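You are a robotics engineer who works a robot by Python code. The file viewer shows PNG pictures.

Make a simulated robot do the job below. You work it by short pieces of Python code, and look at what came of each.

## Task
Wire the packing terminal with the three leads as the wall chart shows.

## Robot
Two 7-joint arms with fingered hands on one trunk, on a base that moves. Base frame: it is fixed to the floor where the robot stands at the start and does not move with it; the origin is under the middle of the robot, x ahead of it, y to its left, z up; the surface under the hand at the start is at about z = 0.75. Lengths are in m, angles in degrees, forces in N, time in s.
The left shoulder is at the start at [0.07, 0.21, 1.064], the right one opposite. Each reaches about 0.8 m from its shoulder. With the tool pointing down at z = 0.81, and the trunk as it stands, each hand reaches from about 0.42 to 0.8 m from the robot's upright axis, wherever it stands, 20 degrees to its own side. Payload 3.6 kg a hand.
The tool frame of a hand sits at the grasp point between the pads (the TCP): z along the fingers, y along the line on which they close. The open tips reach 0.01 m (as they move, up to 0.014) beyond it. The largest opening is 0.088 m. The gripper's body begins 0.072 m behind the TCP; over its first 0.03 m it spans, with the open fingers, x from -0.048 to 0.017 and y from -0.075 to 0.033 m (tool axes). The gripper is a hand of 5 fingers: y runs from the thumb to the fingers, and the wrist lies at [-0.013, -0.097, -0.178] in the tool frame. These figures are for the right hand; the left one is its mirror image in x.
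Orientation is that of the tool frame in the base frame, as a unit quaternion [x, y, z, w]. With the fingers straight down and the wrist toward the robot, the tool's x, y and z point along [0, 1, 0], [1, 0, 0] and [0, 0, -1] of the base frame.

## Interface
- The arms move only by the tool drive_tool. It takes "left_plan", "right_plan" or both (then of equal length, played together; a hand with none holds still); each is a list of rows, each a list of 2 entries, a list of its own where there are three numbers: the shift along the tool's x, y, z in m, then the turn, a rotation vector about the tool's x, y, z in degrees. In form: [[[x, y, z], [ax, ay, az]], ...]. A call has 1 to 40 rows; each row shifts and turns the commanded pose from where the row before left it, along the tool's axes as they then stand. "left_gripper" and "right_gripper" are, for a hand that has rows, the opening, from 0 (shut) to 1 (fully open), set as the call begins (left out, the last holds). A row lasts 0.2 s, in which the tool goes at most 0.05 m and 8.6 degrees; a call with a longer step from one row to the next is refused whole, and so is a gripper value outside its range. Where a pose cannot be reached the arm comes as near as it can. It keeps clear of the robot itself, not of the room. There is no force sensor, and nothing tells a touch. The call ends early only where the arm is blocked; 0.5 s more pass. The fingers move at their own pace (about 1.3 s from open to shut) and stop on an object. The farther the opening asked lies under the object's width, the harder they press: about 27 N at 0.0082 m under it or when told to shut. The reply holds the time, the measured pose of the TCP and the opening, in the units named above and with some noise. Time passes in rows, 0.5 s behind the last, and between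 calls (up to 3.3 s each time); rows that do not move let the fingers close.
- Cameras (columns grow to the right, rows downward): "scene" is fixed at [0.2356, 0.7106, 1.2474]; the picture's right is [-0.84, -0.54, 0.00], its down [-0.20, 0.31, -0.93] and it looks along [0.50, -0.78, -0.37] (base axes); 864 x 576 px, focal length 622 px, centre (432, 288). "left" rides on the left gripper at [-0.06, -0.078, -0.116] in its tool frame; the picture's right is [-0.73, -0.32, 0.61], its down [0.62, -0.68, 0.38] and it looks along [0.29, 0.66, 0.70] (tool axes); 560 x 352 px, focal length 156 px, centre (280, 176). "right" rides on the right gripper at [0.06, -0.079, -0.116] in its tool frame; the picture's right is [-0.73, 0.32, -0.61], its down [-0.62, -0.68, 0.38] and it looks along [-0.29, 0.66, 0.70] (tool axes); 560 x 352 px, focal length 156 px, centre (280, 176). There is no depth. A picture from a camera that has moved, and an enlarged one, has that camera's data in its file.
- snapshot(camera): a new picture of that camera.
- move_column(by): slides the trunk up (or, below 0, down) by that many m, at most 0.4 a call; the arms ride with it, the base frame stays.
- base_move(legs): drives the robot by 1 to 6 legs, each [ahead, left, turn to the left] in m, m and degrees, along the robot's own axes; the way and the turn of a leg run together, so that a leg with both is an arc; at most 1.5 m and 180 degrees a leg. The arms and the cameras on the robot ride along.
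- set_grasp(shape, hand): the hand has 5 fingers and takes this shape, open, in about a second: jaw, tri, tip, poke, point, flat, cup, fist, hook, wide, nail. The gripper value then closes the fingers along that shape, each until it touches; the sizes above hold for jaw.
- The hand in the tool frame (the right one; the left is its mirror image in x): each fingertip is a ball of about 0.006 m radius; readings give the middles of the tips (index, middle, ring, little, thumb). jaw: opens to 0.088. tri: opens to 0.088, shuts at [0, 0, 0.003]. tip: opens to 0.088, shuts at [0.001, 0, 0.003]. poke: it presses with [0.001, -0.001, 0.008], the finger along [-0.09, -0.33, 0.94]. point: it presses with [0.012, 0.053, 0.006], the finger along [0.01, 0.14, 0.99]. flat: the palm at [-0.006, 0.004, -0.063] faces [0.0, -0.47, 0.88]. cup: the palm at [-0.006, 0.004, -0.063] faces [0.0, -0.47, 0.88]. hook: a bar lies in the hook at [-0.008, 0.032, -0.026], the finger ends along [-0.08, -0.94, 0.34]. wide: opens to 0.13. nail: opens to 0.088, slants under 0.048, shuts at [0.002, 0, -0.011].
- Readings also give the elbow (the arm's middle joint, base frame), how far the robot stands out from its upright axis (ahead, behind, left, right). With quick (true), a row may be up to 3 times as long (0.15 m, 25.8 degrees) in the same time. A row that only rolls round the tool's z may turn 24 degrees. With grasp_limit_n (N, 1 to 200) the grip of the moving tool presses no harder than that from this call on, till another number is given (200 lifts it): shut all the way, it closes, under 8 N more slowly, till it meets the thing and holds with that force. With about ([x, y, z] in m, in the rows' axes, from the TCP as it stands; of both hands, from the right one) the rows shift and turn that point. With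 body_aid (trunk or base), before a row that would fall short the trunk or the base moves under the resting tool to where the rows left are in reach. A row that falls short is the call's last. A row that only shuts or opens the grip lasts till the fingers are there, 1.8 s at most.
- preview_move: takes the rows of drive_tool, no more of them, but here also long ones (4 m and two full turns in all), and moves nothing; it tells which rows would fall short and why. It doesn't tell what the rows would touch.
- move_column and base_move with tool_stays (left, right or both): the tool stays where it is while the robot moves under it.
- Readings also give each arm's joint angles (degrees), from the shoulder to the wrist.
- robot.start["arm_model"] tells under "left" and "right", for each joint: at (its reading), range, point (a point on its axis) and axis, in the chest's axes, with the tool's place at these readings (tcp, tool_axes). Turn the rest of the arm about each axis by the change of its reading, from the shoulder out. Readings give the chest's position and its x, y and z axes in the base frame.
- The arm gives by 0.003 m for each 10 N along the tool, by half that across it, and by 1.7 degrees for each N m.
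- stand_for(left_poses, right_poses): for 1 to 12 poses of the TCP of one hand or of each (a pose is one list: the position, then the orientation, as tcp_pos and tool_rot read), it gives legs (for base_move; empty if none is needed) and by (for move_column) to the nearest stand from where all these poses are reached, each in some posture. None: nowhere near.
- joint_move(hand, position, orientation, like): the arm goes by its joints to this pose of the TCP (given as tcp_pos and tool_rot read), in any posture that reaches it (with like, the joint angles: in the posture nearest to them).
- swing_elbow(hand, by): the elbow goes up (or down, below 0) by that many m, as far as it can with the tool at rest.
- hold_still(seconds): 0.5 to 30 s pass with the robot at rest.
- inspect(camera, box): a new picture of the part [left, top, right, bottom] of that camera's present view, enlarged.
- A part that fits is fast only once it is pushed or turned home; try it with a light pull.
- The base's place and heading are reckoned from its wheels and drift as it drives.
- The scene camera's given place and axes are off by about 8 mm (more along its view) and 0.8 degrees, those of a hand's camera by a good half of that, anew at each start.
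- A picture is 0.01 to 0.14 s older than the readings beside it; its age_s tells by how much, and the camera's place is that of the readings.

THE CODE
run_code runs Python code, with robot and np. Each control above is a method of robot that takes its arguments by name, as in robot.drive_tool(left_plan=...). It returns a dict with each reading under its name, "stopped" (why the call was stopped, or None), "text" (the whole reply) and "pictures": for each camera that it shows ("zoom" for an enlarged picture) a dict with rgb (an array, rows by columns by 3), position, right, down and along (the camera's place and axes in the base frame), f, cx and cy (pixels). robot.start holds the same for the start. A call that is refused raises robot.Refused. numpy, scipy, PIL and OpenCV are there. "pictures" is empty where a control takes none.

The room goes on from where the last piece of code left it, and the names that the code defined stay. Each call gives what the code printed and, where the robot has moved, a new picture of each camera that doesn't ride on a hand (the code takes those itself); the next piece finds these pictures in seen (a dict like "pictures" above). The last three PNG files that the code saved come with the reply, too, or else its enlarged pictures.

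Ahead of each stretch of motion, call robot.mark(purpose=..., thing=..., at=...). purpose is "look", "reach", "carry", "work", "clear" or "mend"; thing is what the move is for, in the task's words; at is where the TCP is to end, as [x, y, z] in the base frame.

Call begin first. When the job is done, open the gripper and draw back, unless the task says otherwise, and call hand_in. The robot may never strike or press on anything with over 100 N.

Request:
begin()

```text
The code runs in /workdir/runs/start0.
t: 0.0
left_tcp_pos: [0.5415, 0.1728, 1.1046]
left_tool_rot: [0.707, 0.707, -0.001, 0.0]
left_width: 0.0878
left_shape: jaw
left_fingertips: [[-0.0046, 0.0494, 0.0019], [0.0094, 0.0498, 0.0043], [0.0227, 0.0501, -0.0002], [0.0361, 0.0474, -0.016], [0.0002, -0.0504, 0.0009]]
left_joint angles: [127.6, 44.3, -99.5, 99.2, 88.9, -80.9, 55.0]
left_elbow: [0.2635, 0.4008, 1.2075]
right_tcp_pos: [0.486, -0.2341, 1.0591]
right_tool_rot: [0.707, 0.707, -0.002, -0.001]
right_width: 0.0877
right_shape: jaw
right_fingertips: [[0.0045, 0.049, 0.0021], [-0.0089, 0.0502, 0.0036], [-0.0235, 0.0502, 0.0003], [-0.0359, 0.048, -0.0158], [-0.0001, -0.0501, 0.0006]]
right_joint angles: [127.6, 61.6, -100.6, 117.0, 85.6, -80.9, 55.7]
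right_elbow: [0.2073, -0.4667, 1.1665]
trunk travel left (down, up): [-0.6, 0.34]
robot x, y, heading: [-0.0009, 0.0013, 0.0]
stands out: [0.606, 0.267, 0.473, 0.535]
chest position: [0.0031, -0.0012, 1.0647]
chest axes: [[1.0, 0.0, -0.0026], [0.0, 1.0, 0.0003], [0.0026, -0.0003, 1.0]]
at 0 s; pictures: scene
```

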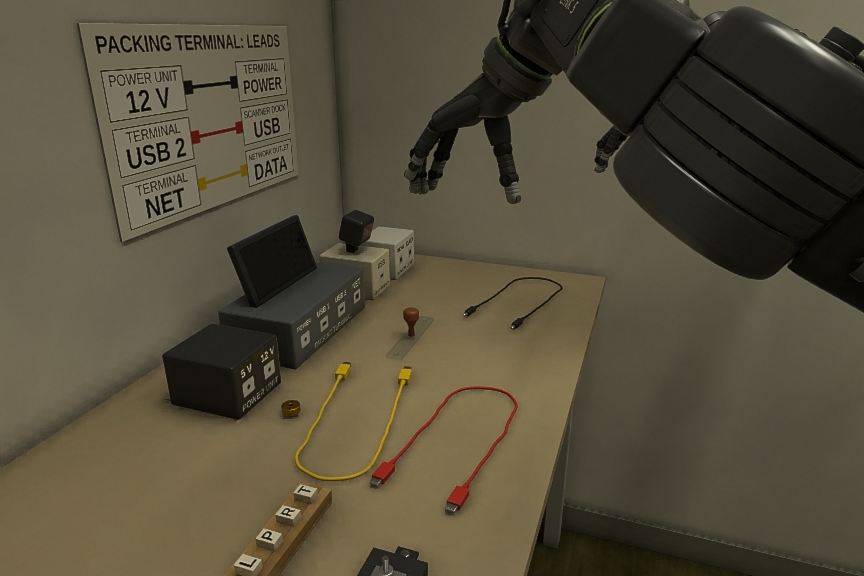

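```python
from PIL import Image
import json
print(robot.start.keys())
print(robot.start['arm_model'])
def save(p,name,scale=1):
    im=Image.fromarray(p['rgb'])
    if scale!=1: im=im.resize((int(im.width*scale),int(im.height*scale)),Image.LANCZOS)
    im.save(name)
L0=robot.snapshot(camera='left')['pictures']['left']
R0=robot.snapshot(camera='right')['pictures']['right']
S0=robot.snapshot(camera='scene')['pictures']['scene']
for p in (L0,R0,S0): print({k:v for k,v in p.items() if k!='rgb'})
save(L0,'L0.png',2);save(R0,'R0.png',2)
z=robot.inspect(camera='scene',box=[200,200,440,430])['pictures']['zoom']
print({k:v for k,v in z.items() if k!='rgb'}, z['rgb'].shape)
save(z,'z.png')
```

```text
dict_keys(['stopped', 'text', 't', 'left_tcp_pos', 'left_tool_rot', 'left_width', 'left_shape', 'left_fingertips', 'left_joint angles', 'left_elbow', 'right_tcp_pos', 'right_tool_rot', 'right_width', 'right_shape', 'right_fingertips', 'right_joint angles', 'right_elbow', 'trunk travel left (down, up)', 'robot x, y, heading', 'stands out', 'chest position', 'chest axes', 'pictures', 'arm_model'])
{'left': {'at': [127.6, 44.29, -99.54, 99.17, 88.9, -80.92, 54.98], 'range': [[-66.0, 170.0], [-23.0, 147.0], [-147.0, 147.0], [2.0, 144.0], [-164.0, 164.0], [-81.0, 81.0], [-172.0, 172.0]], 'point': [[0.0672, 0.1427, 0.0003], [0.0672, 0.2106, 0.0003], [0.1193, 0.2749, 0.0406], [0.2597, 0.4043, 0.1431], [0.3299, 0.3458, 0.1773], [0.4384, 0.1857, 0.2203], [0.4716, 0.1858, 0.1765]], 'axis': [[0.0, -1.0, 0.0003], [-0.6122, 0.0002, 0.7907], [-0.566, -0.6984, -0.4381], [0.5123, 0.1184, -0.8506], [-0.5475, 0.8081, -0.2172], [-0.6518, -0.5746, -0.495], [-0.6047, -0.0002, 0.7965]], 'slides': [False, False, False, False, False, False, False], 'tcp': [0.5359, 0.1732, 0.0428], 'tool_axes': [[-0.0008, 1.0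, -0.0003], [1.0, 0.0008, 0.0036], [0.0036, -0.0003, -1.0]]}, 'right': {'at': [127.65, 61.58, -100.58, 116.96, 85.64, -80.94, 55.74], 'range': [[-66.0, 170.0], [-23.0, 147.0], [-147.0, 147.0], [2.0, 144.0], [-164.0, 164.0], [-81.0, 81.0], [-172.0, 172.0]], 'point': [[0.0672, -0.1421, 0.0004], [0.0672, -0.21, 0.0004], [0.1018, -0.2909, 0.0273], [0.2058, -0.4661, 0.1011], [0.2762, -0.4067, 0.1334], [0.3829, -0.2452, 0.1751], [0.4162, -0.2452, 0.1313]], 'axis': [[0.0, -1.0, 0.0003], [0.6129, -0.0002, -0.7902], [0.3761, -0.8794, 0.2919], [-0.4749, 0.0876, 0.8757], [0.5387, 0.8158, 0.2105], [0.6578, -0.5633, 0.5], [0.6047, -0.0007, -0.7964]], 'slides': [False, False, False, False, False, False, False], 'tcp': [0.4804, -0.2327, -0.0024], 'tool_axes': [[0.0008, 1.0, -0.0003], [1.0, -0.0008, 0.0037], [0.0037, -0.0003, -1.0]]}}
{'position': array([0.4627, 0.1125, 1.2214]), 'right': array([-0.3235, -0.7254, -0.6076]), 'down': array([-0.682 ,  0.6238, -0.3817]), 'along': array([ 0.6559,  0.2909, -0.6965]), 'f': 156.0, 'cx': 280.0, 'cy': 176.0, 'age_s': 0.037}
{'position': array([ 0.4075, -0.1725,  1.176 ]), 'right': array([ 0.3235, -0.7254,  0.6075]), 'down': array([-0.6817, -0.624 , -0.3822]), 'along': array([ 0.6563, -0.2904, -0.6963]), 'f': 156.0, 'cx': 280.0, 'cy': 176.0, 'age_s': 0.013}
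{'position': array([0.2356, 0.7106, 1.2474]), 'right': array([-0.8404, -0.5419,  0.    ]), 'down': array([-0.2007,  0.3113, -0.9289]), 'along': array([ 0.5034, -0.7807, -0.3704]), 'f': 621.5, 'cx': 432.0, 'cy': 288.0, 'age_s': 0.037}
{'position': array([0.2356, 0.7106, 1.2474]), 'right': array([-0.8404, -0.5419,  0.    ]), 'down': array([-0.2007,  0.3113, -0.9289]), 'along': array([ 0.5034, -0.7807, -0.3704]), 'f': 1556.4, 'cx': 712.5, 'cy': 220.4, 'age_s': 0.037} (576, 864, 3)
at 0 s; pictures: L0.png, R0.png, z.png
```

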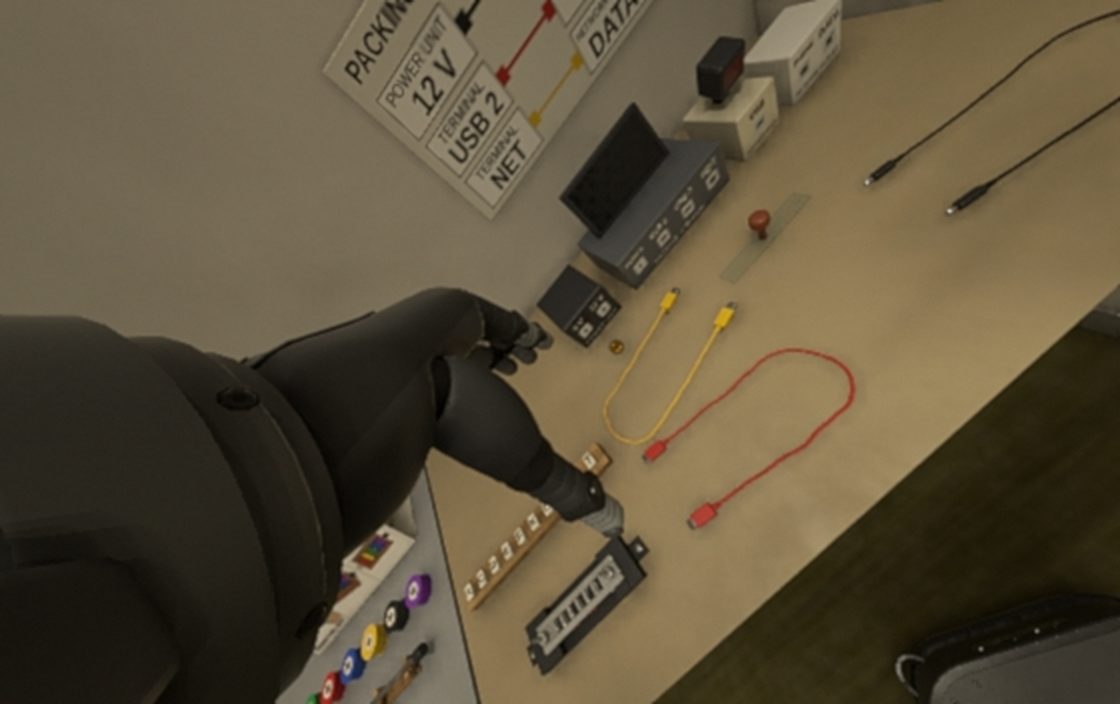

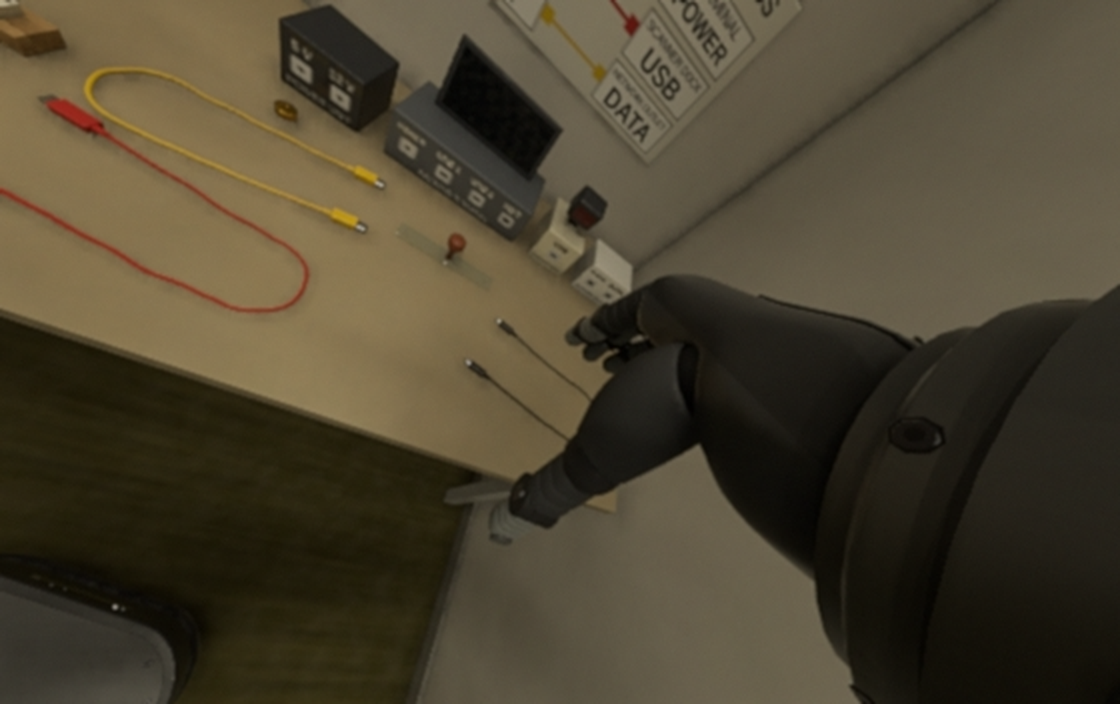

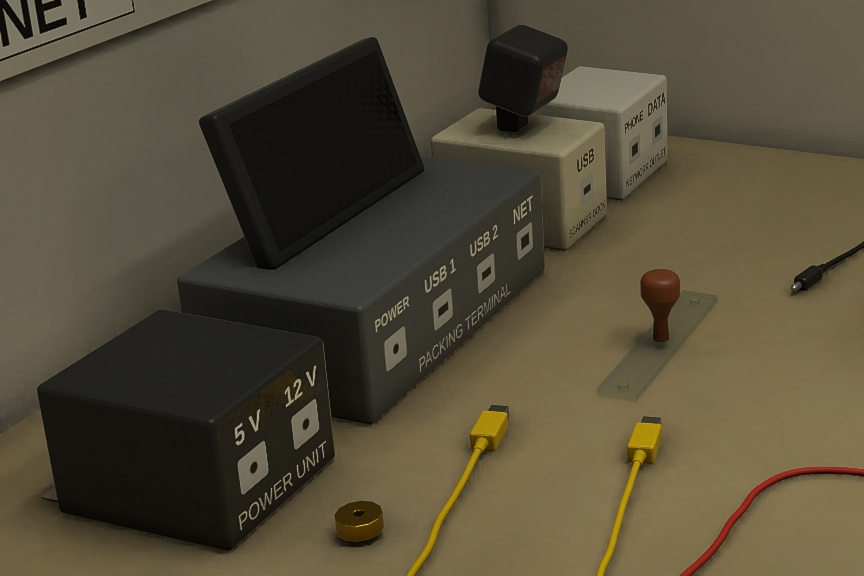

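```python
Z={}
def insp(cam,box,name=None):
    z=robot.inspect(camera=cam,box=list(map(int,box)))['pictures']['zoom']
    if name: save(z,name+'.png'); Z[name]=z
    print(name,z['f'],z['cx'],z['cy'],z['rgb'].shape)
    return z
insp('scene',[306,340,450,436],'s_yel');insp('scene',[350,440,494,536],'s_red');insp('scene',[440,260,584,356],'s_blk')
```

```text
s_yel 3728.8 756.0 -312.0 (576, 864, 3)
s_red 3728.8 492.0 -912.0 (576, 864, 3)
s_blk 3728.8 -48.0 168.0 (576, 864, 3)
at 0 s; pictures: s_yel.png, s_red.png, s_blk.png
```

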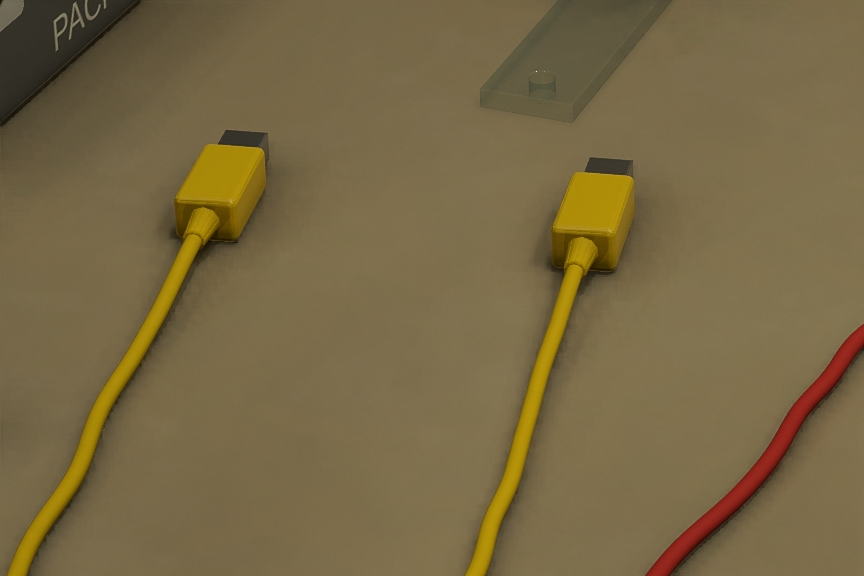

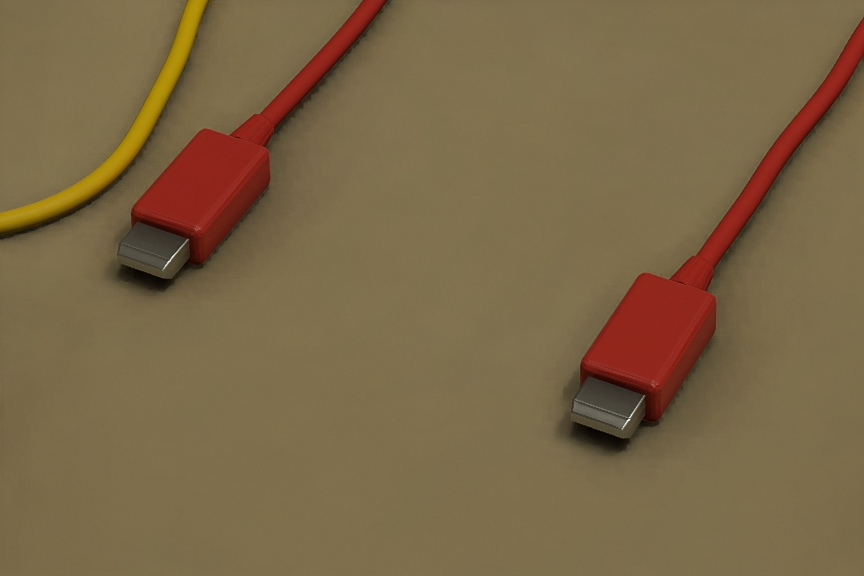

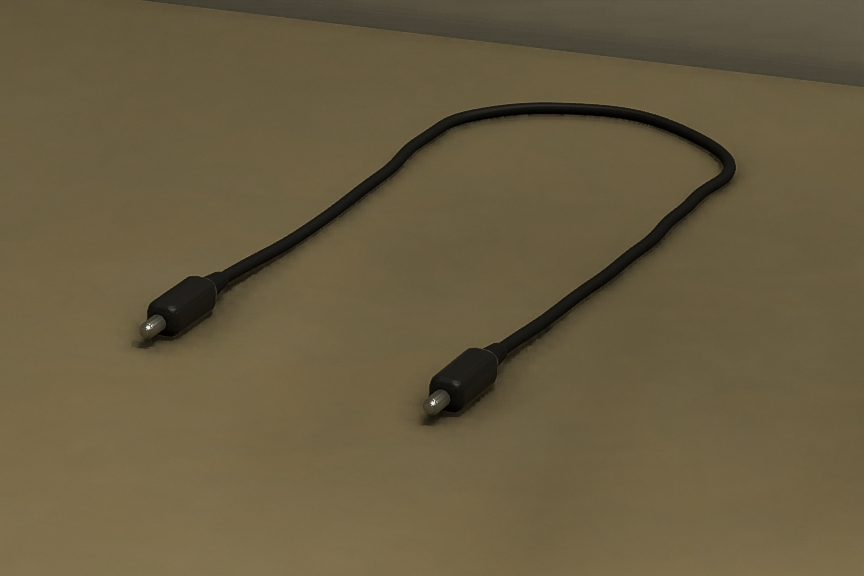

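```python
insp('scene',[200,335,344,431],'s_pu');insp('scene',[260,270,404,366],'s_term');insp('scene',[320,215,464,311],'s_dock')
```

```text
s_pu 3728.8 1392.0 -282.0 (576, 864, 3)
s_term 3728.8 1032.0 108.0 (576, 864, 3)
s_dock 3728.8 672.0 438.0 (576, 864, 3)
at 0 s; pictures: s_pu.png, s_term.png, s_dock.png
```

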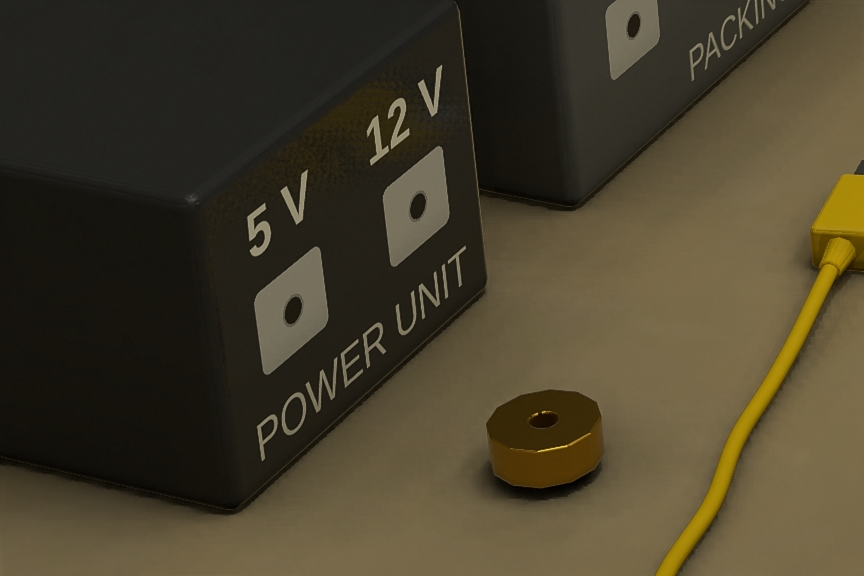

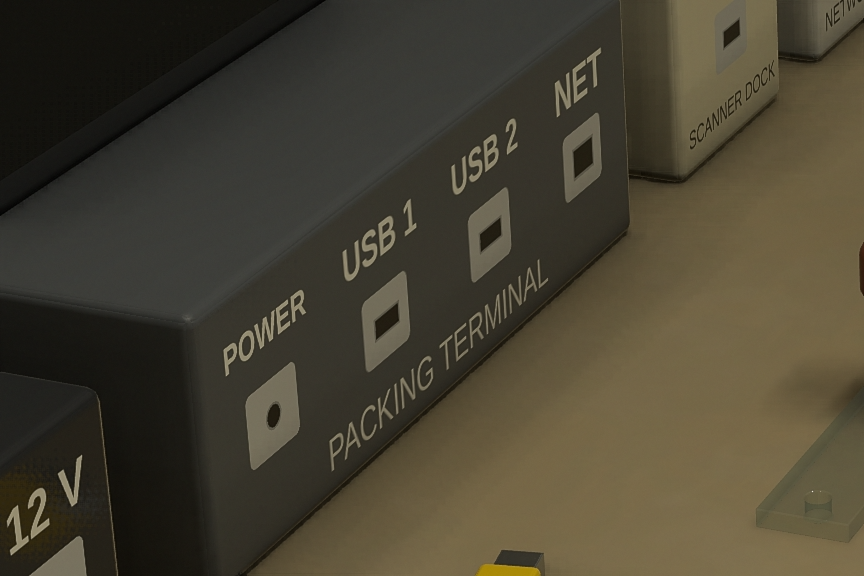

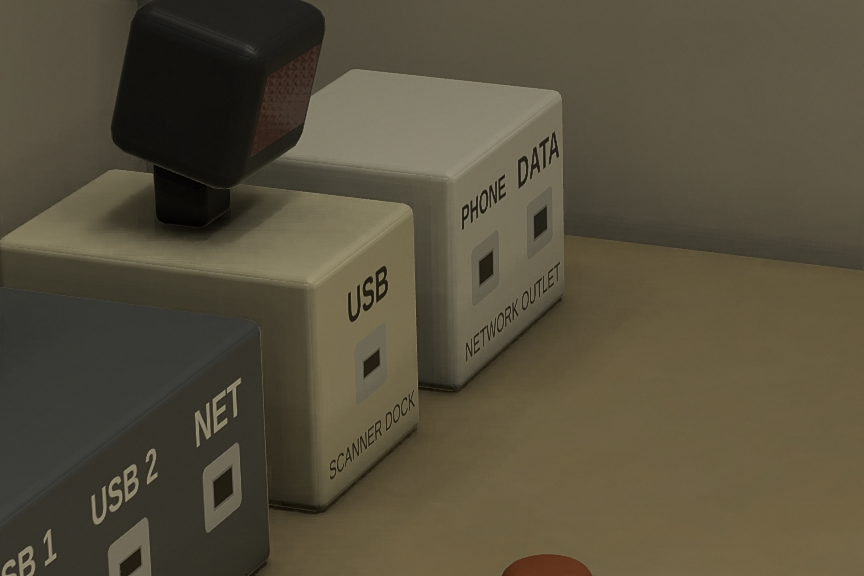

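```python
insp('left',[270,70,400,178],'l_a');insp('right',[135,5,270,125],'r_a');insp('right',[225,85,330,165],'r_b')
```

```text
l_a 508.5 100.7 345.5 (352, 560, 3)
r_a 457.7 507.3 501.6 (352, 560, 3)
r_b 686.5 291.0 400.4 (352, 560, 3)
at 0 s; pictures: l_a.png, r_a.png, r_b.png
```

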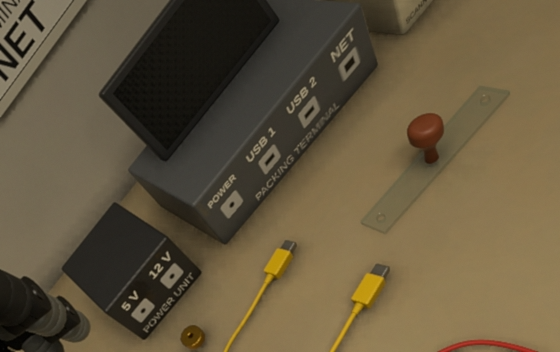

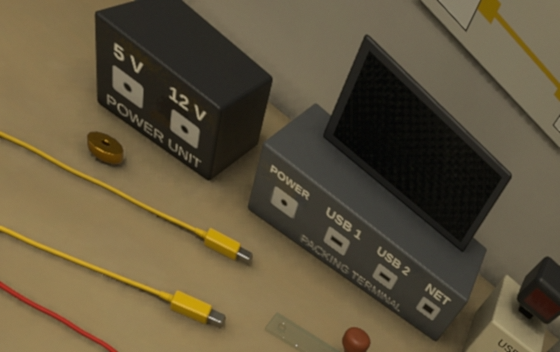

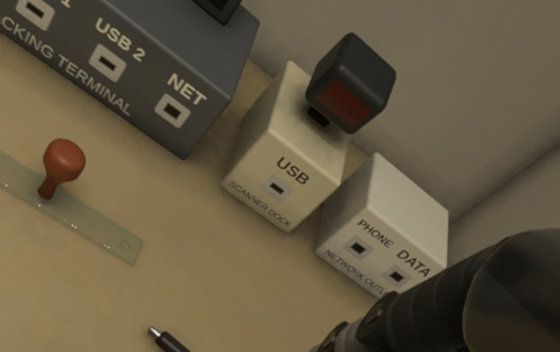

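```python
from scipy.spatial.transform import Rotation as Rot
from scipy.optimize import least_squares
import cv2
np.set_printoptions(precision=4,suppress=True,linewidth=160)
def camR(p):
    M=np.array([p['right'],p['down'],p['along']],float).T
    u,s,vt=np.linalg.svd(M); return u@vt
def ray(p,uv):
    d=camR(p)@np.array([(uv[0]-p['cx'])/p['f'],(uv[1]-p['cy'])/p['f'],1.0]); return np.array(p['position'],float),d/np.linalg.norm(d)
def proj(p,X):
    q=(np.asarray(X,float)-p['position'])@camR(p)
    return np.stack([p['cx']+p['f']*q[...,0]/q[...,2],p['cy']+p['f']*q[...,1]/q[...,2]],-1)
def tri(obs):
    A=np.zeros((3,3));b=np.zeros(3);rs=[ray(p,uv) for p,uv in obs]
    for o,d in rs:
        M=np.eye(3)-np.outer(d,d);A+=M;b+=M@o
    X=np.linalg.solve(A,b)
    return X,np.array([np.linalg.norm(np.cross(X-o,d)) for o,d in rs])
def onz(p,uv,z):
    o,d=ray(p,uv);return o+d*(z-o[2])/d[2]
def onx(p,uv,x):
    o,d=ray(p,uv);return o+d*(x-o[0])/d[0]
obs={
'5V':[('s_pu',(293,309)),('l_a',(143,309)),('r_a',(128,88))],
'12V':[('s_pu',(418,205)),('l_a',(172,274)),('r_a',(185,128))],
'POWER':[('s_term',(273.5,414.5)),('l_a',(232,204)),('r_a',(284,202))],
'USB1':[('s_term',(386,320)),('l_a',(269,159)),('r_a',(337,239))],
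'USB2':[('s_term',(490,234)),('l_a',(309,112)),('r_b',(107,63))],
'NET':[('s_term',(582.5,157)),('l_a',(349,65)),('r_b',(172,110))],
'USB':[('s_dock',(371.5,363)),('r_b',(277,187))],
'PHONE':[('s_dock',(486,268)),('r_b',(358,248))],
'DATA':[('s_dock',(540.5,222)),('r_b',(397,276))],
'y1':[('s_yel',(245,140)),('l_a',(289,246)),('r_a',(245,255))],
'y2':[('s_yel',(611,168)),('l_a',(381,269)),('r_a',(217,319))],
}
P0={}
for k,o in obs.items():
    X,e=tri([(Z[n],uv) for n,uv in o]);P0[k]=X;print(k,X,e)
```

```text
5V [0.8564 0.2183 0.7993] [0.0017 0.0039 0.0044]
12V [0.8678 0.1687 0.8004] [0.0014 0.0033 0.0034]
POWER [0.8902 0.0699 0.8006] [0.0025 0.0035 0.0038]
USB1 [0.9044 0.0103 0.8017] [0.0024 0.0037 0.0031]
USB2 [ 0.9186 -0.0514  0.8007] [0.0034 0.0041 0.0041]
NET [ 0.9323 -0.1112  0.8011] [0.0037 0.0046 0.0038]
USB [ 0.9574 -0.2244  0.8028] [0.0027 0.0027]
PHONE [ 0.9807 -0.324   0.8027] [0.0033 0.0033]
DATA [ 0.9928 -0.3759  0.8036] [0.0032 0.0032]
y1 [0.8183 0.0553 0.7701] [0.0034 0.0042 0.0046]
y2 [0.7294 0.0146 0.7696] [0.0034 0.0045 0.0051]
at 0 s; pictures: none, as the robot has not moved
```

```python
def crop6(cam,base,X,name=None,zoom=6):
    uv=proj(base,X);H,W=base['rgb'].shape[:2]
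    w,h=W/zoom,H/zoom
    l=int(round(np.clip(uv[0]-w/2,0,W-w)));t=int(round(np.clip(uv[1]-h/2,0,H-h)))
    z=robot.inspect(camera=cam,box=[l,t,min(W,l+int(np.ceil(w))),min(H,t+int(np.ceil(h)))])['pictures']['zoom']
    if name: Z[name]=z
    return z
def mosaic(cam,base,zoom=3):
    H,W=base['rgb'].shape[:2]
    out=np.zeros((H*zoom,W*zoom,3),np.uint8)
    w,h=int(np.ceil(W/zoom)),int(np.ceil(H/zoom))
    for i in range(zoom):
        for j in range(zoom):
            l=min(j*w,W-w);t=min(i*h,H-h)
            z=robot.inspect(camera=cam,box=[l,t,l+w,t+h])['pictures']['zoom']
            s=base['f']*zoom/z['f']
            M=np.array([[s,0,base['cx']*zoom-s*z['cx']+0.5*(s-1)],[0,s,base['cy']*zoom-s*z['cy']+0.5*(s-1)]])
            im=cv2.warpAffine(z['rgb'],M,(W*zoom,H*zoom),flags=cv2.INTER_LINEAR,borderMode=cv2.BORDER_REPLICATE)
            out[t*zoom:(t+h)*zoom,l*zoom:(l+w)*zoom]=im[t*zoom:(t+h)*zoom,l*zoom:(l+w)*zoom]
    p=dict(base);p.update(rgb=out,f=base['f']*zoom,cx=base['cx']*zoom,cy=base['cy']*zoom);return p
SM=mosaic('scene',S0,3);LM=mosaic('left',L0,4);RM=mosaic('right',R0,4)
def topview(p,z,xr=(0.3,1.2),yr=(-0.75,0.65),res=0.001,grid=0.1):
    xs=np.arange(xr[1],xr[0],-res);ys=np.arange(yr[1],yr[0],-res)
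    X,Y=np.meshgrid(xs,ys,indexing='ij')
    uv=proj(p,np.stack([X,Y,np.full_like(X,z)],-1)).astype(np.float32)-0.5
    im=cv2.remap(p['rgb'],uv[...,0],uv[...,1],cv2.INTER_LINEAR)
    im=np.ascontiguousarray(np.clip(im*1.4,0,255).astype(np.uint8))
    if grid:
        for x in np.arange(np.ceil(xr[0]/grid)*grid,xr[1],grid):
            r=int((xr[1]-x)/res);cv2.line(im,(0,r),(im.shape[1],r),(0,200,255),1);cv2.putText(im,'%.2f'%x,(2,r-2),0,0.45,(255,255,255),1)
        for y in np.arange(np.ceil(yr[0]/grid)*grid,yr[1],grid):
            c=int((yr[1]-y)/res);cv2.line(im,(c,0),(c,im.shape[0]),(0,200,255),1);cv2.putText(im,'%.2f'%y,(c+2,12),0,0.45,(255,255,255),1)
    return im
Image.fromarray(topview(LM,0.76)).save('topL.png');Image.fromarray(topview(RM,0.76)).save('topR.png');Image.fromarray(topview(SM,0.76)).save('topS.png')
```

```text
at 0 s; pictures: topL.png, topR.png, topS.png
```

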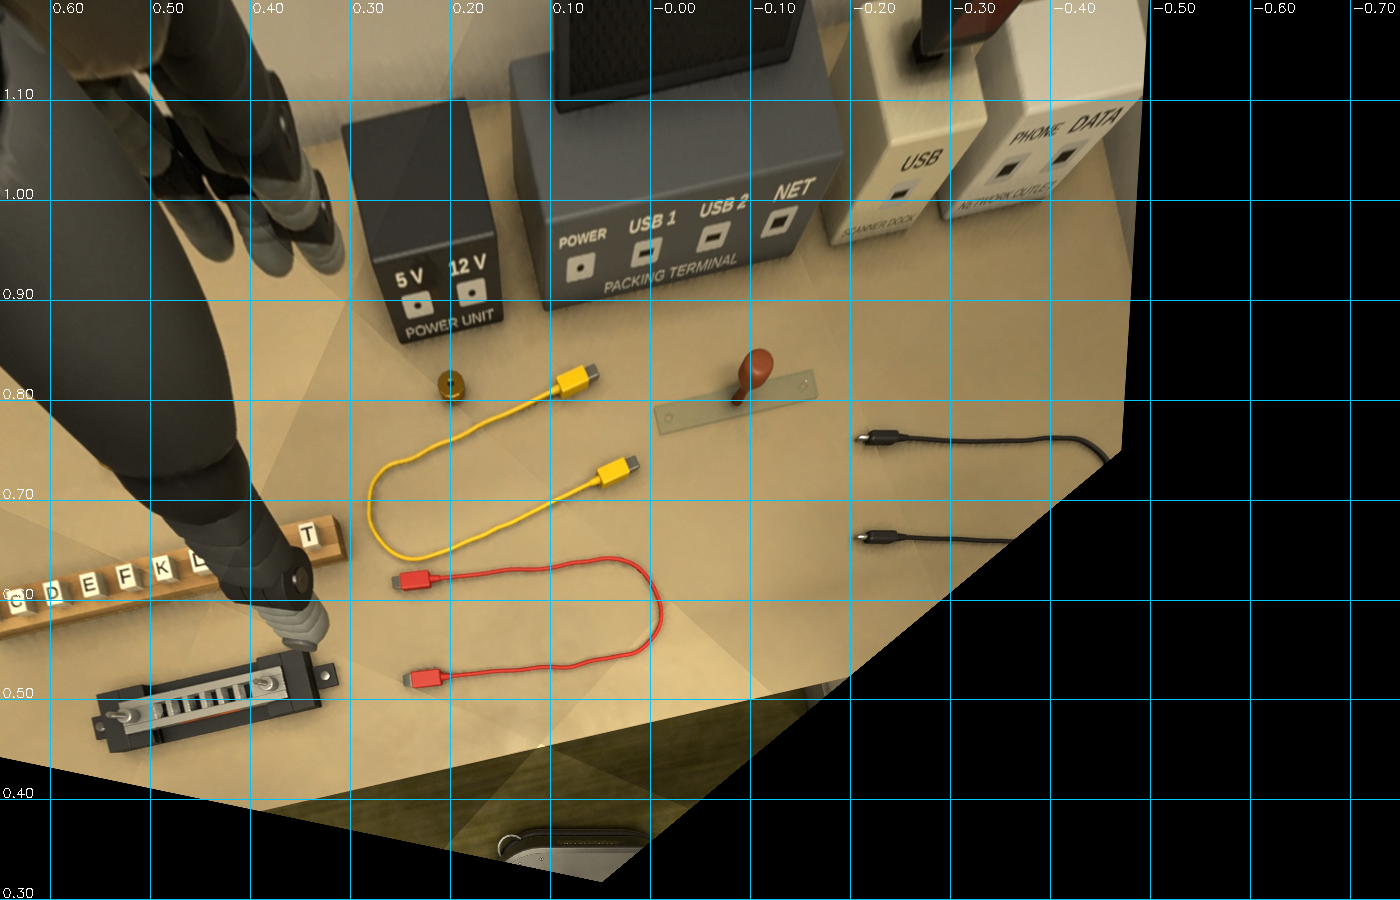

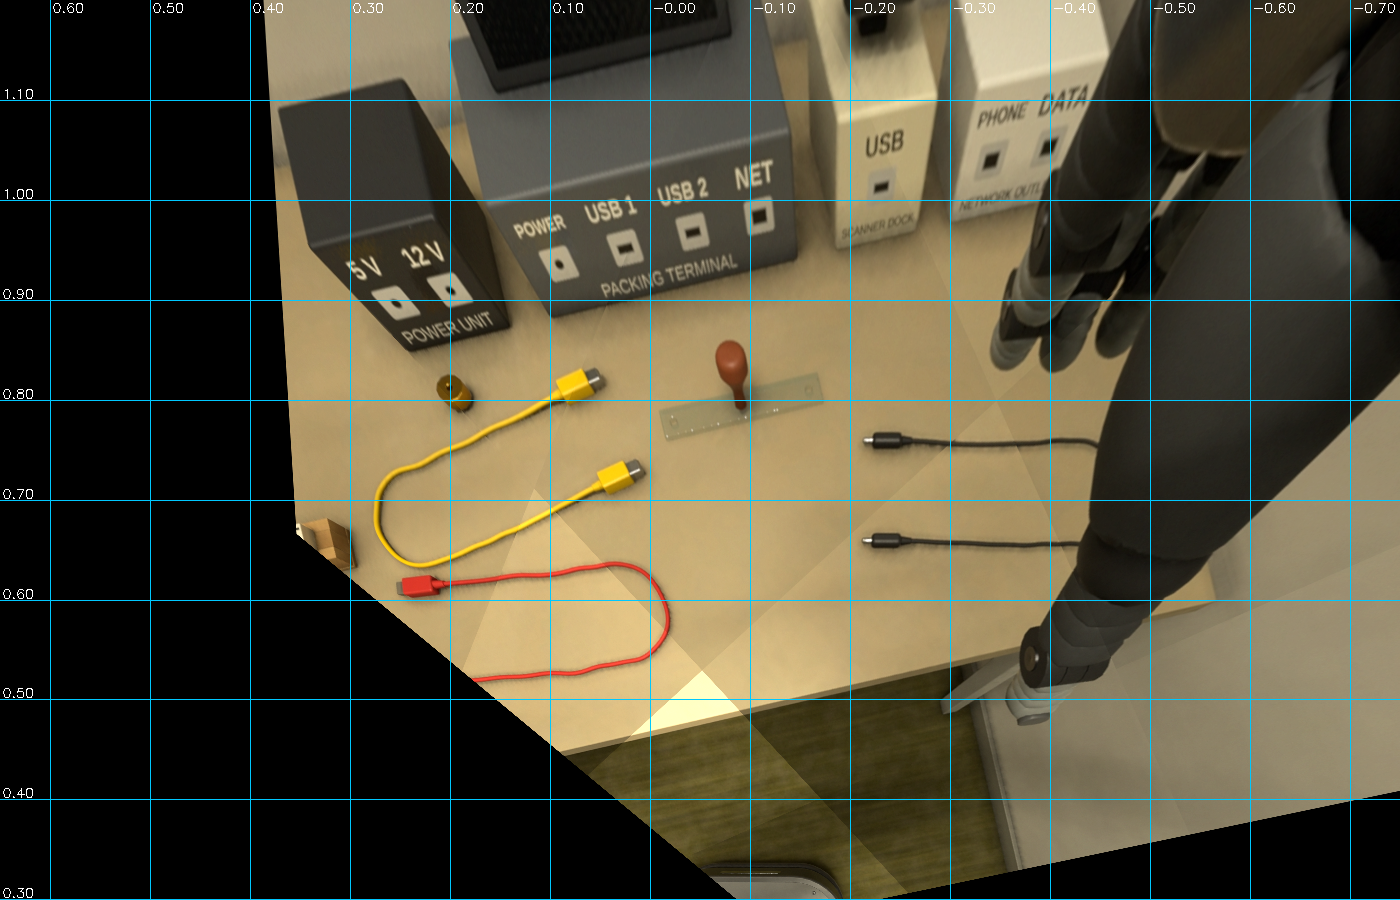

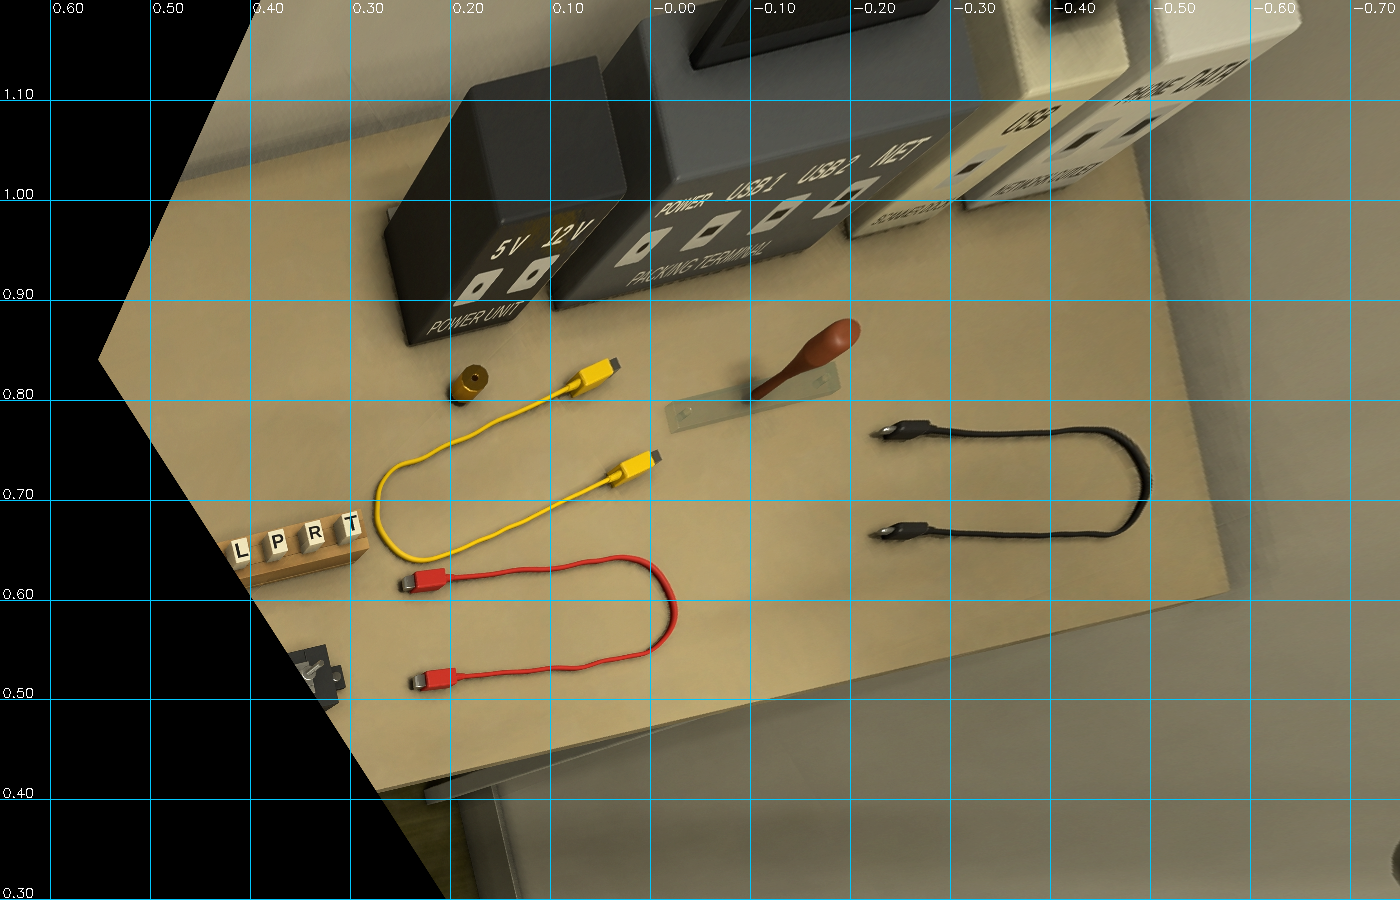

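```python
AM=robot.start['arm_model']
def fk(side,q,full=False):
    m=AM[side];R=np.eye(3);t=np.zeros(3);pts=[];axs=[]
    for i in range(7):
        a=np.array(m['axis'][i]);a=a/np.linalg.norm(a);p=np.array(m['point'][i])
        pts.append(R@p+t);axs.append(R@a)
        Ri=Rot.from_rotvec(a*np.radians(q[i]-m['at'][i])).as_matrix()
        t=R@(p-Ri@p)+t;R=R@Ri
    P=R@np.array(m['tcp'])+t;T=R@np.array(m['tool_axes']).T
    return (P,T,np.array(pts),np.array(axs)) if full else (P,T)
for s in ('left','right'):
    P,T,pts,axs=fk(s,AM[s]['at'],True)
    print(s,np.linalg.norm(np.diff(pts,axis=0),axis=1),np.linalg.norm(pts[3]-pts[1]),np.linalg.norm(pts[5]-pts[3]))
insp('scene',[480,400,768,576],'s_floor');insp('right',[200,130,420,352],'r_floor');insp('left',[400,230,560,352],'l_base')
```

```text
left [0.0679 0.092  0.2167 0.0976 0.1981 0.055 ] 0.30816842797405447 0.2927105908572493
right [0.0679 0.092  0.2167 0.0976 0.198  0.055 ] 0.30811955471861896 0.29263837752420646
s_floor 1864.4 -144.0 -288.0 (576, 864, 3)
r_floor 247.4 232.4 72.9 (352, 560, 3)
l_base 450.2 -247.9 -155.8 (352, 560, 3)
at 0 s; pictures: s_floor.png, r_floor.png, l_base.png
```

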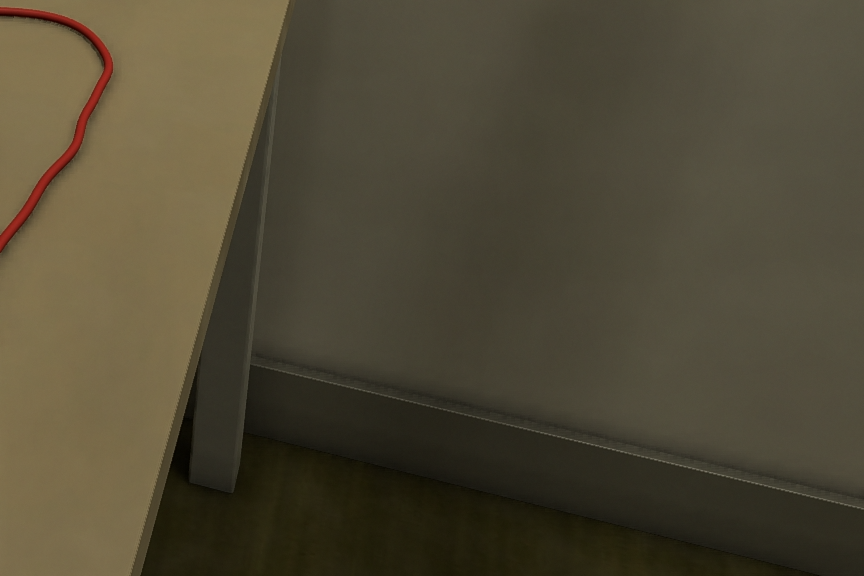

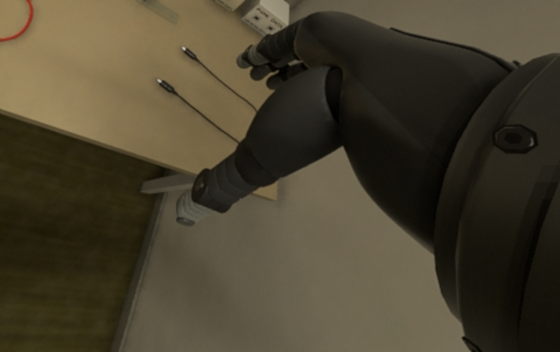

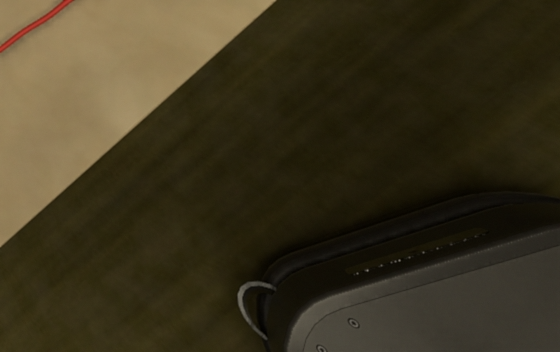

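```python
TH=np.radians(12.9)
def uv_(X): return np.array([X[0]*np.cos(TH)+X[1]*np.sin(TH),-X[0]*np.sin(TH)+X[1]*np.cos(TH),X[2]])
def xy_(U): return np.array([U[0]*np.cos(TH)-U[1]*np.sin(TH),U[0]*np.sin(TH)+U[1]*np.cos(TH),U[2]])
for uv in [(245,433),(800,572),(190,482),(234,492)]: print('scene floor',uv_(onz(Z['s_floor'],uv,0)))
for uv in [(158,197),(113,351),(141,190)]: print('right floor',uv_(onz(Z['r_floor'],uv,0)))
# wall corner
o1,d1=ray(S0,(338,100));o2,d2=ray(R0,(410,75))
print(uv_(o1),uv_(d1),uv_(o2),uv_(d2))
t=np.linalg.solve(np.array([d1[:2],-d2[:2]]).T,(o2-o1)[:2]);print('corner',uv_(o1+d1*t[0]))
print('table corner',uv_(onz(S0,(606,277),0.757)))
# socket centres by dark blobs in 6x crops
def blob(z,X,r,dark=True,show=None):
    uv=proj(z,X);g=cv2.GaussianBlur(z['rgb'].astype(np.float32).mean(2),(0,0),0.7)
    return uv,g
tiles=[]
for k in ['5V','12V','POWER','USB1','USB2','NET','USB','PHONE','DATA']:
    row=[]
    for cam,base in (('scene',S0),('left',L0),('right',R0)):
        z=crop6(cam,base,P0[k],cam[0]+'0_'+k)
        u,v=proj(z,P0[k]);row.append(cv2.getRectSubPix(z['rgb'],(140,140),(float(round(u))-0.5,float(round(v))-0.5)))
    tiles.append(np.vstack(row))
Image.fromarray(np.hstack(tiles)).save('t.png')
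```

```text
scene floor [ 0.5104 -0.7443  0.    ]
scene floor [ 0.0481 -0.7421  0.    ]
scene floor [ 0.5469 -0.6677  0.    ]
scene floor [ 0.5083 -0.6693  0.    ]
right floor [ 0.4967 -0.7248  0.    ]
right floor [ 0.0251 -0.7283  0.    ]
right floor [ 0.5058 -0.6408  0.    ]
[0.3883 0.6401 1.2474] [ 0.4706 -0.8783 -0.0847] [ 0.3587 -0.2591  1.176 ] [ 0.8413 -0.5392  0.0394]
corner [ 1.1375 -0.7582  1.1126]
table corner [ 0.465  -0.7106  0.757 ]
at 0 s; pictures: t.png
```

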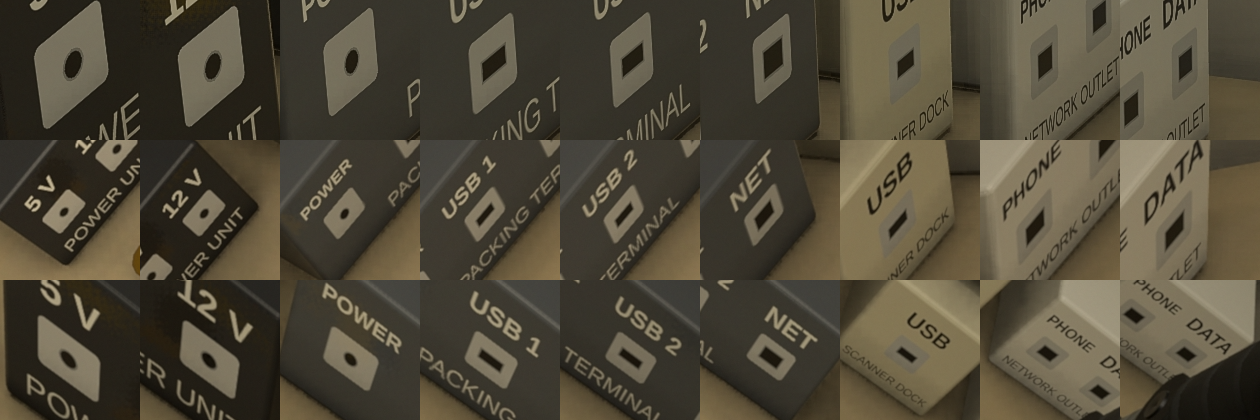

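```python
def hole(z,uv,r=32,minarea=20):
    g=cv2.GaussianBlur(z['rgb'].astype(np.float32).mean(2),(0,0),0.6)
    u,v=int(round(uv[0])),int(round(uv[1]));H,W=g.shape
    u0,v0=max(0,u-r),max(0,v-r);sub=g[v0:min(H,v+r),u0:min(W,u+r)]
    lo,hi=np.percentile(sub,0.5),np.percentile(sub,90)
    th=(lo+hi)/2;best=None
    n,lab,st,c=cv2.connectedComponentsWithStats((sub<th).astype(np.uint8),connectivity=4)
    for i in range(1,n):
        x,y,w,h,a=st[i]
        if x==0 or y==0 or x+w==sub.shape[1] or y+h==sub.shape[0] or a<minarea: continue
        d=np.hypot(c[i][0]+u0+.5-uv[0],c[i][1]+v0+.5-uv[1])
        if best is None or d<best[0]: best=(d,i)
    if best is None: return None
    m=(lab==best[1]).astype(np.uint8);k=np.ones((3,3),np.uint8)
    md=cv2.dilate(m,k,iterations=2);ring=(cv2.dilate(m,k,iterations=4)>0)&(md==0)
    hi=np.median(sub[ring]);lo=np.percentile(sub[m>0],35)
    w=np.clip((hi-sub)/(hi-lo),0,1);w=np.clip((w-0.25)/0.5,0,1)*md
    yy,xx=np.mgrid[:sub.shape[0],:sub.shape[1]]
    return np.array([(w*xx).sum()/w.sum()+u0+.5,(w*yy).sum()/w.sum()+v0+.5])
SOCK=['5V','12V','POWER','USB1','USB2','NET','USB','PHONE','DATA']
OBS=[] # (camera name, view id, picture data, feature, uv)
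def meta(z): return {k:z[k] for k in ('position','right','down','along','f','cx','cy')}
for k in SOCK:
    for cam in ('scene','left','right'):
        z=Z[cam[0]+'0_'+k];c=hole(z,proj(z,P0[k]),r=36)
        print(k,cam,None if c is None else c-proj(z,P0[k]))
        if c is not None: OBS.append((cam,0,meta(z),k,c))
```

```text
5V scene [ 3.0437 -5.7031]
5V left [-5.9496  2.4371]
5V right [-1.5412  9.5446]
12V scene [ 3.1817 -3.619 ]
12V left [-5.341   3.6431]
12V right [-1.5666 10.6632]
POWER scene [ 2.1167 -8.0016]
POWER left [-5.8253  3.6062]
POWER right [0.3699 9.4343]
USB1 scene [ 4.2331 -6.5106]
USB1 left [-4.4832  4.7777]
USB1 right [ 0.4659 10.9748]
USB2 scene [  2.5543 -10.4603]
USB2 left [-6.2268  5.1699]
USB2 right [0.4211 8.0738]
NET scene [  2.7222 -11.2255]
NET left [-6.0769  5.687 ]
NET right [1.063  8.1311]
USB scene [-3.9776 -6.4333]
USB left [-11.9637  14.1443]
USB right [-2.7017  5.1716]
PHONE scene [-4.4305 -7.9571]
PHONE left [-14.5544  17.7526]
PHONE right [-2.879   3.8685]
DATA scene [-4.204  -6.7416]
DATA left None
DATA right [-3.2522  4.2466]
at 0 s; pictures: none, as the robot has not moved
```

```python
c=hole(Z['l0_DATA'],proj(Z['l0_DATA'],P0['DATA'])+[-16,20],r=30);OBS.append(('left',0,meta(Z['l0_DATA']),'DATA',c))
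CAL={c:np.zeros(6) for c in ('scene','left','right')}
def corr(cam,p,cal=None):
    c=(CAL if cal is None else cal)[cam];R=camR(p);q=dict(p)
    q['position']=np.array(p['position'])+R@c[:3]
    R2=R@Rot.from_rotvec(c[3:6]).as_matrix();q['right'],q['down'],q['along']=R2.T
    return q
PT={k:P0[k].copy() for k in SOCK}
def BA(verbose=True,extra=None):
    global CAL,PT
    names=sorted({o[3] for o in OBS});cams=['scene','left','right']
    for n in names:
        if n not in PT: PT[n]=tri([(corr(o[0],o[2]),o[4]) for o in OBS if o[3]==n])[0]
    views=sorted({(o[0],o[1]) for o in OBS if o[0]!='scene'})
    x0=np.concatenate([CAL[c] for c in cams]+[PT[n] for n in names]+[np.zeros(6*len(views))])
    Rs=[camR(o[2]) for o in OBS];ni={n:i for i,n in enumerate(names)};vi={v:i for i,v in enumerate(views)}
    def res(x):
        cal=x[:18].reshape(3,6);P=x[18:18+3*len(names)].reshape(-1,3);V=x[18+3*len(names):].reshape(-1,6);r=[]
        Rc=Rot.from_rotvec(cal[:,3:]).as_matrix();Rv=Rot.from_rotvec(V[:,3:]).as_matrix()
        for o,R in zip(OBS,Rs):
            ci=cams.index(o[0]);p=o[2]
            q=(P[ni[o[3]]]-p['position'])@R
            if ci: j=vi[(o[0],o[1])];q=(q-V[j,:3])@Rv[j]
            q=(q-cal[ci,:3])@Rc[ci]
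            r.append((np.array([p['cx']+p['f']*q[0]/q[2],p['cy']+p['f']*q[1]/q[2]])-o[4])/(o[5] if len(o)>5 else 0.6))
        r=list(np.concatenate(r))
        r+=list(cal[0]/np.array([.006,.006,.01,.009,.009,.009]))
        for i in (1,2): r+=list(cal[i]/np.array([.003,.003,.005,.005,.005,.005]))
        r+=list((V/np.array([.0004]*3+[.0015]*3)).ravel())
        # sockets: the same height
        zs=np.array([P[ni[k]][2] for k in SOCK]);r+=list((zs-zs.mean())/0.0003)
        return np.array(r)
    s=least_squares(res,x0,x_scale=0.001,loss='soft_l1',f_scale=2.0)
    x=s.x;CAL={c:x[6*i:6*i+6] for i,c in enumerate(cams)}
    for n in names: PT[n]=x[18+3*ni[n]:21+3*ni[n]]
    e=res(x)[:2*len(OBS)].reshape(-1,2)
    if verbose:
        for c in cams: print(c,CAL[c][:3]*1000,np.degrees(CAL[c][3:]))
        print('rms',np.sqrt((e**2).mean()),[(o[0],o[1],o[3],np.round(ee,1)) for o,ee in zip(OBS,e) if np.abs(ee).max()>3])
        for n in names: print(n,PT[n],uv_(PT[n]))
    return s
s=BA()
PL={'y1':[0.815,0.075,0.765],'y2':[0.727,0.033,0.765],'r1':[0.617,0.236,0.765],'r2':[0.519,0.225,0.765],'b1':[0.763,-0.233,0.765],'b2':[0.662,-0.232,0.765]}
for cam,base in (('scene',S0),('left',L0),('right',R0)):
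    tiles=[]
    for k,X in PL.items():
        z=crop6(cam,corr(cam,base),X,cam[0]+'0_'+k);u,v=proj(corr(cam,z),X)
        n=220 if cam=='scene' else 176
        o=(int(round(u))-n//2,int(round(v))-n//2);z['o']=o
        t=cv2.getRectSubPix(z['rgb'],(n,n),(o[0]+(n-1)/2,o[1]+(n-1)/2));t=cv2.resize(t,(440,440),interpolation=cv2.INTER_CUBIC);z['s']=440/n
        tiles.append(np.clip(t*1.5,0,255).astype(np.uint8))
    Image.fromarray(np.vstack([np.hstack(tiles[:3]),np.hstack(tiles[3:])])).save('pl_'+cam+'.png')
```

```text
scene [-3.1768  1.2603  0.5581] [-0.2957  0.0209  0.2181]
left [ 1.1035  0.4943 -2.9205] [-0.0336  0.1475 -0.1533]
right [ 0.2986 -0.8747  0.2326] [ 0.0983 -0.1095  0.14  ]
rms 0.049352917382434656 []
12V [0.8695 0.171  0.7962] [ 0.8857 -0.0274  0.7962]
5V [0.8578 0.2209 0.7962] [0.8855 0.0238 0.7962]
DATA [ 0.9983 -0.3769  0.7962] [ 0.889  -0.5902  0.7962]
NET [ 0.9362 -0.1126  0.7963] [ 0.8874 -0.3187  0.7963]
PHONE [ 0.986  -0.3242  0.7962] [ 0.8887 -0.5362  0.7962]
POWER [0.8931 0.0709 0.7963] [ 0.8864 -0.1302  0.7963]
USB [ 0.9624 -0.2241  0.7963] [ 0.8881 -0.4333  0.7963]
USB1 [0.9074 0.0101 0.7963] [ 0.8867 -0.1927  0.7963]
USB2 [ 0.9219 -0.0516  0.7963] [ 0.8871 -0.2561  0.7963]
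at 0 s; pictures: pl_scene.png, pl_left.png, pl_right.png
```

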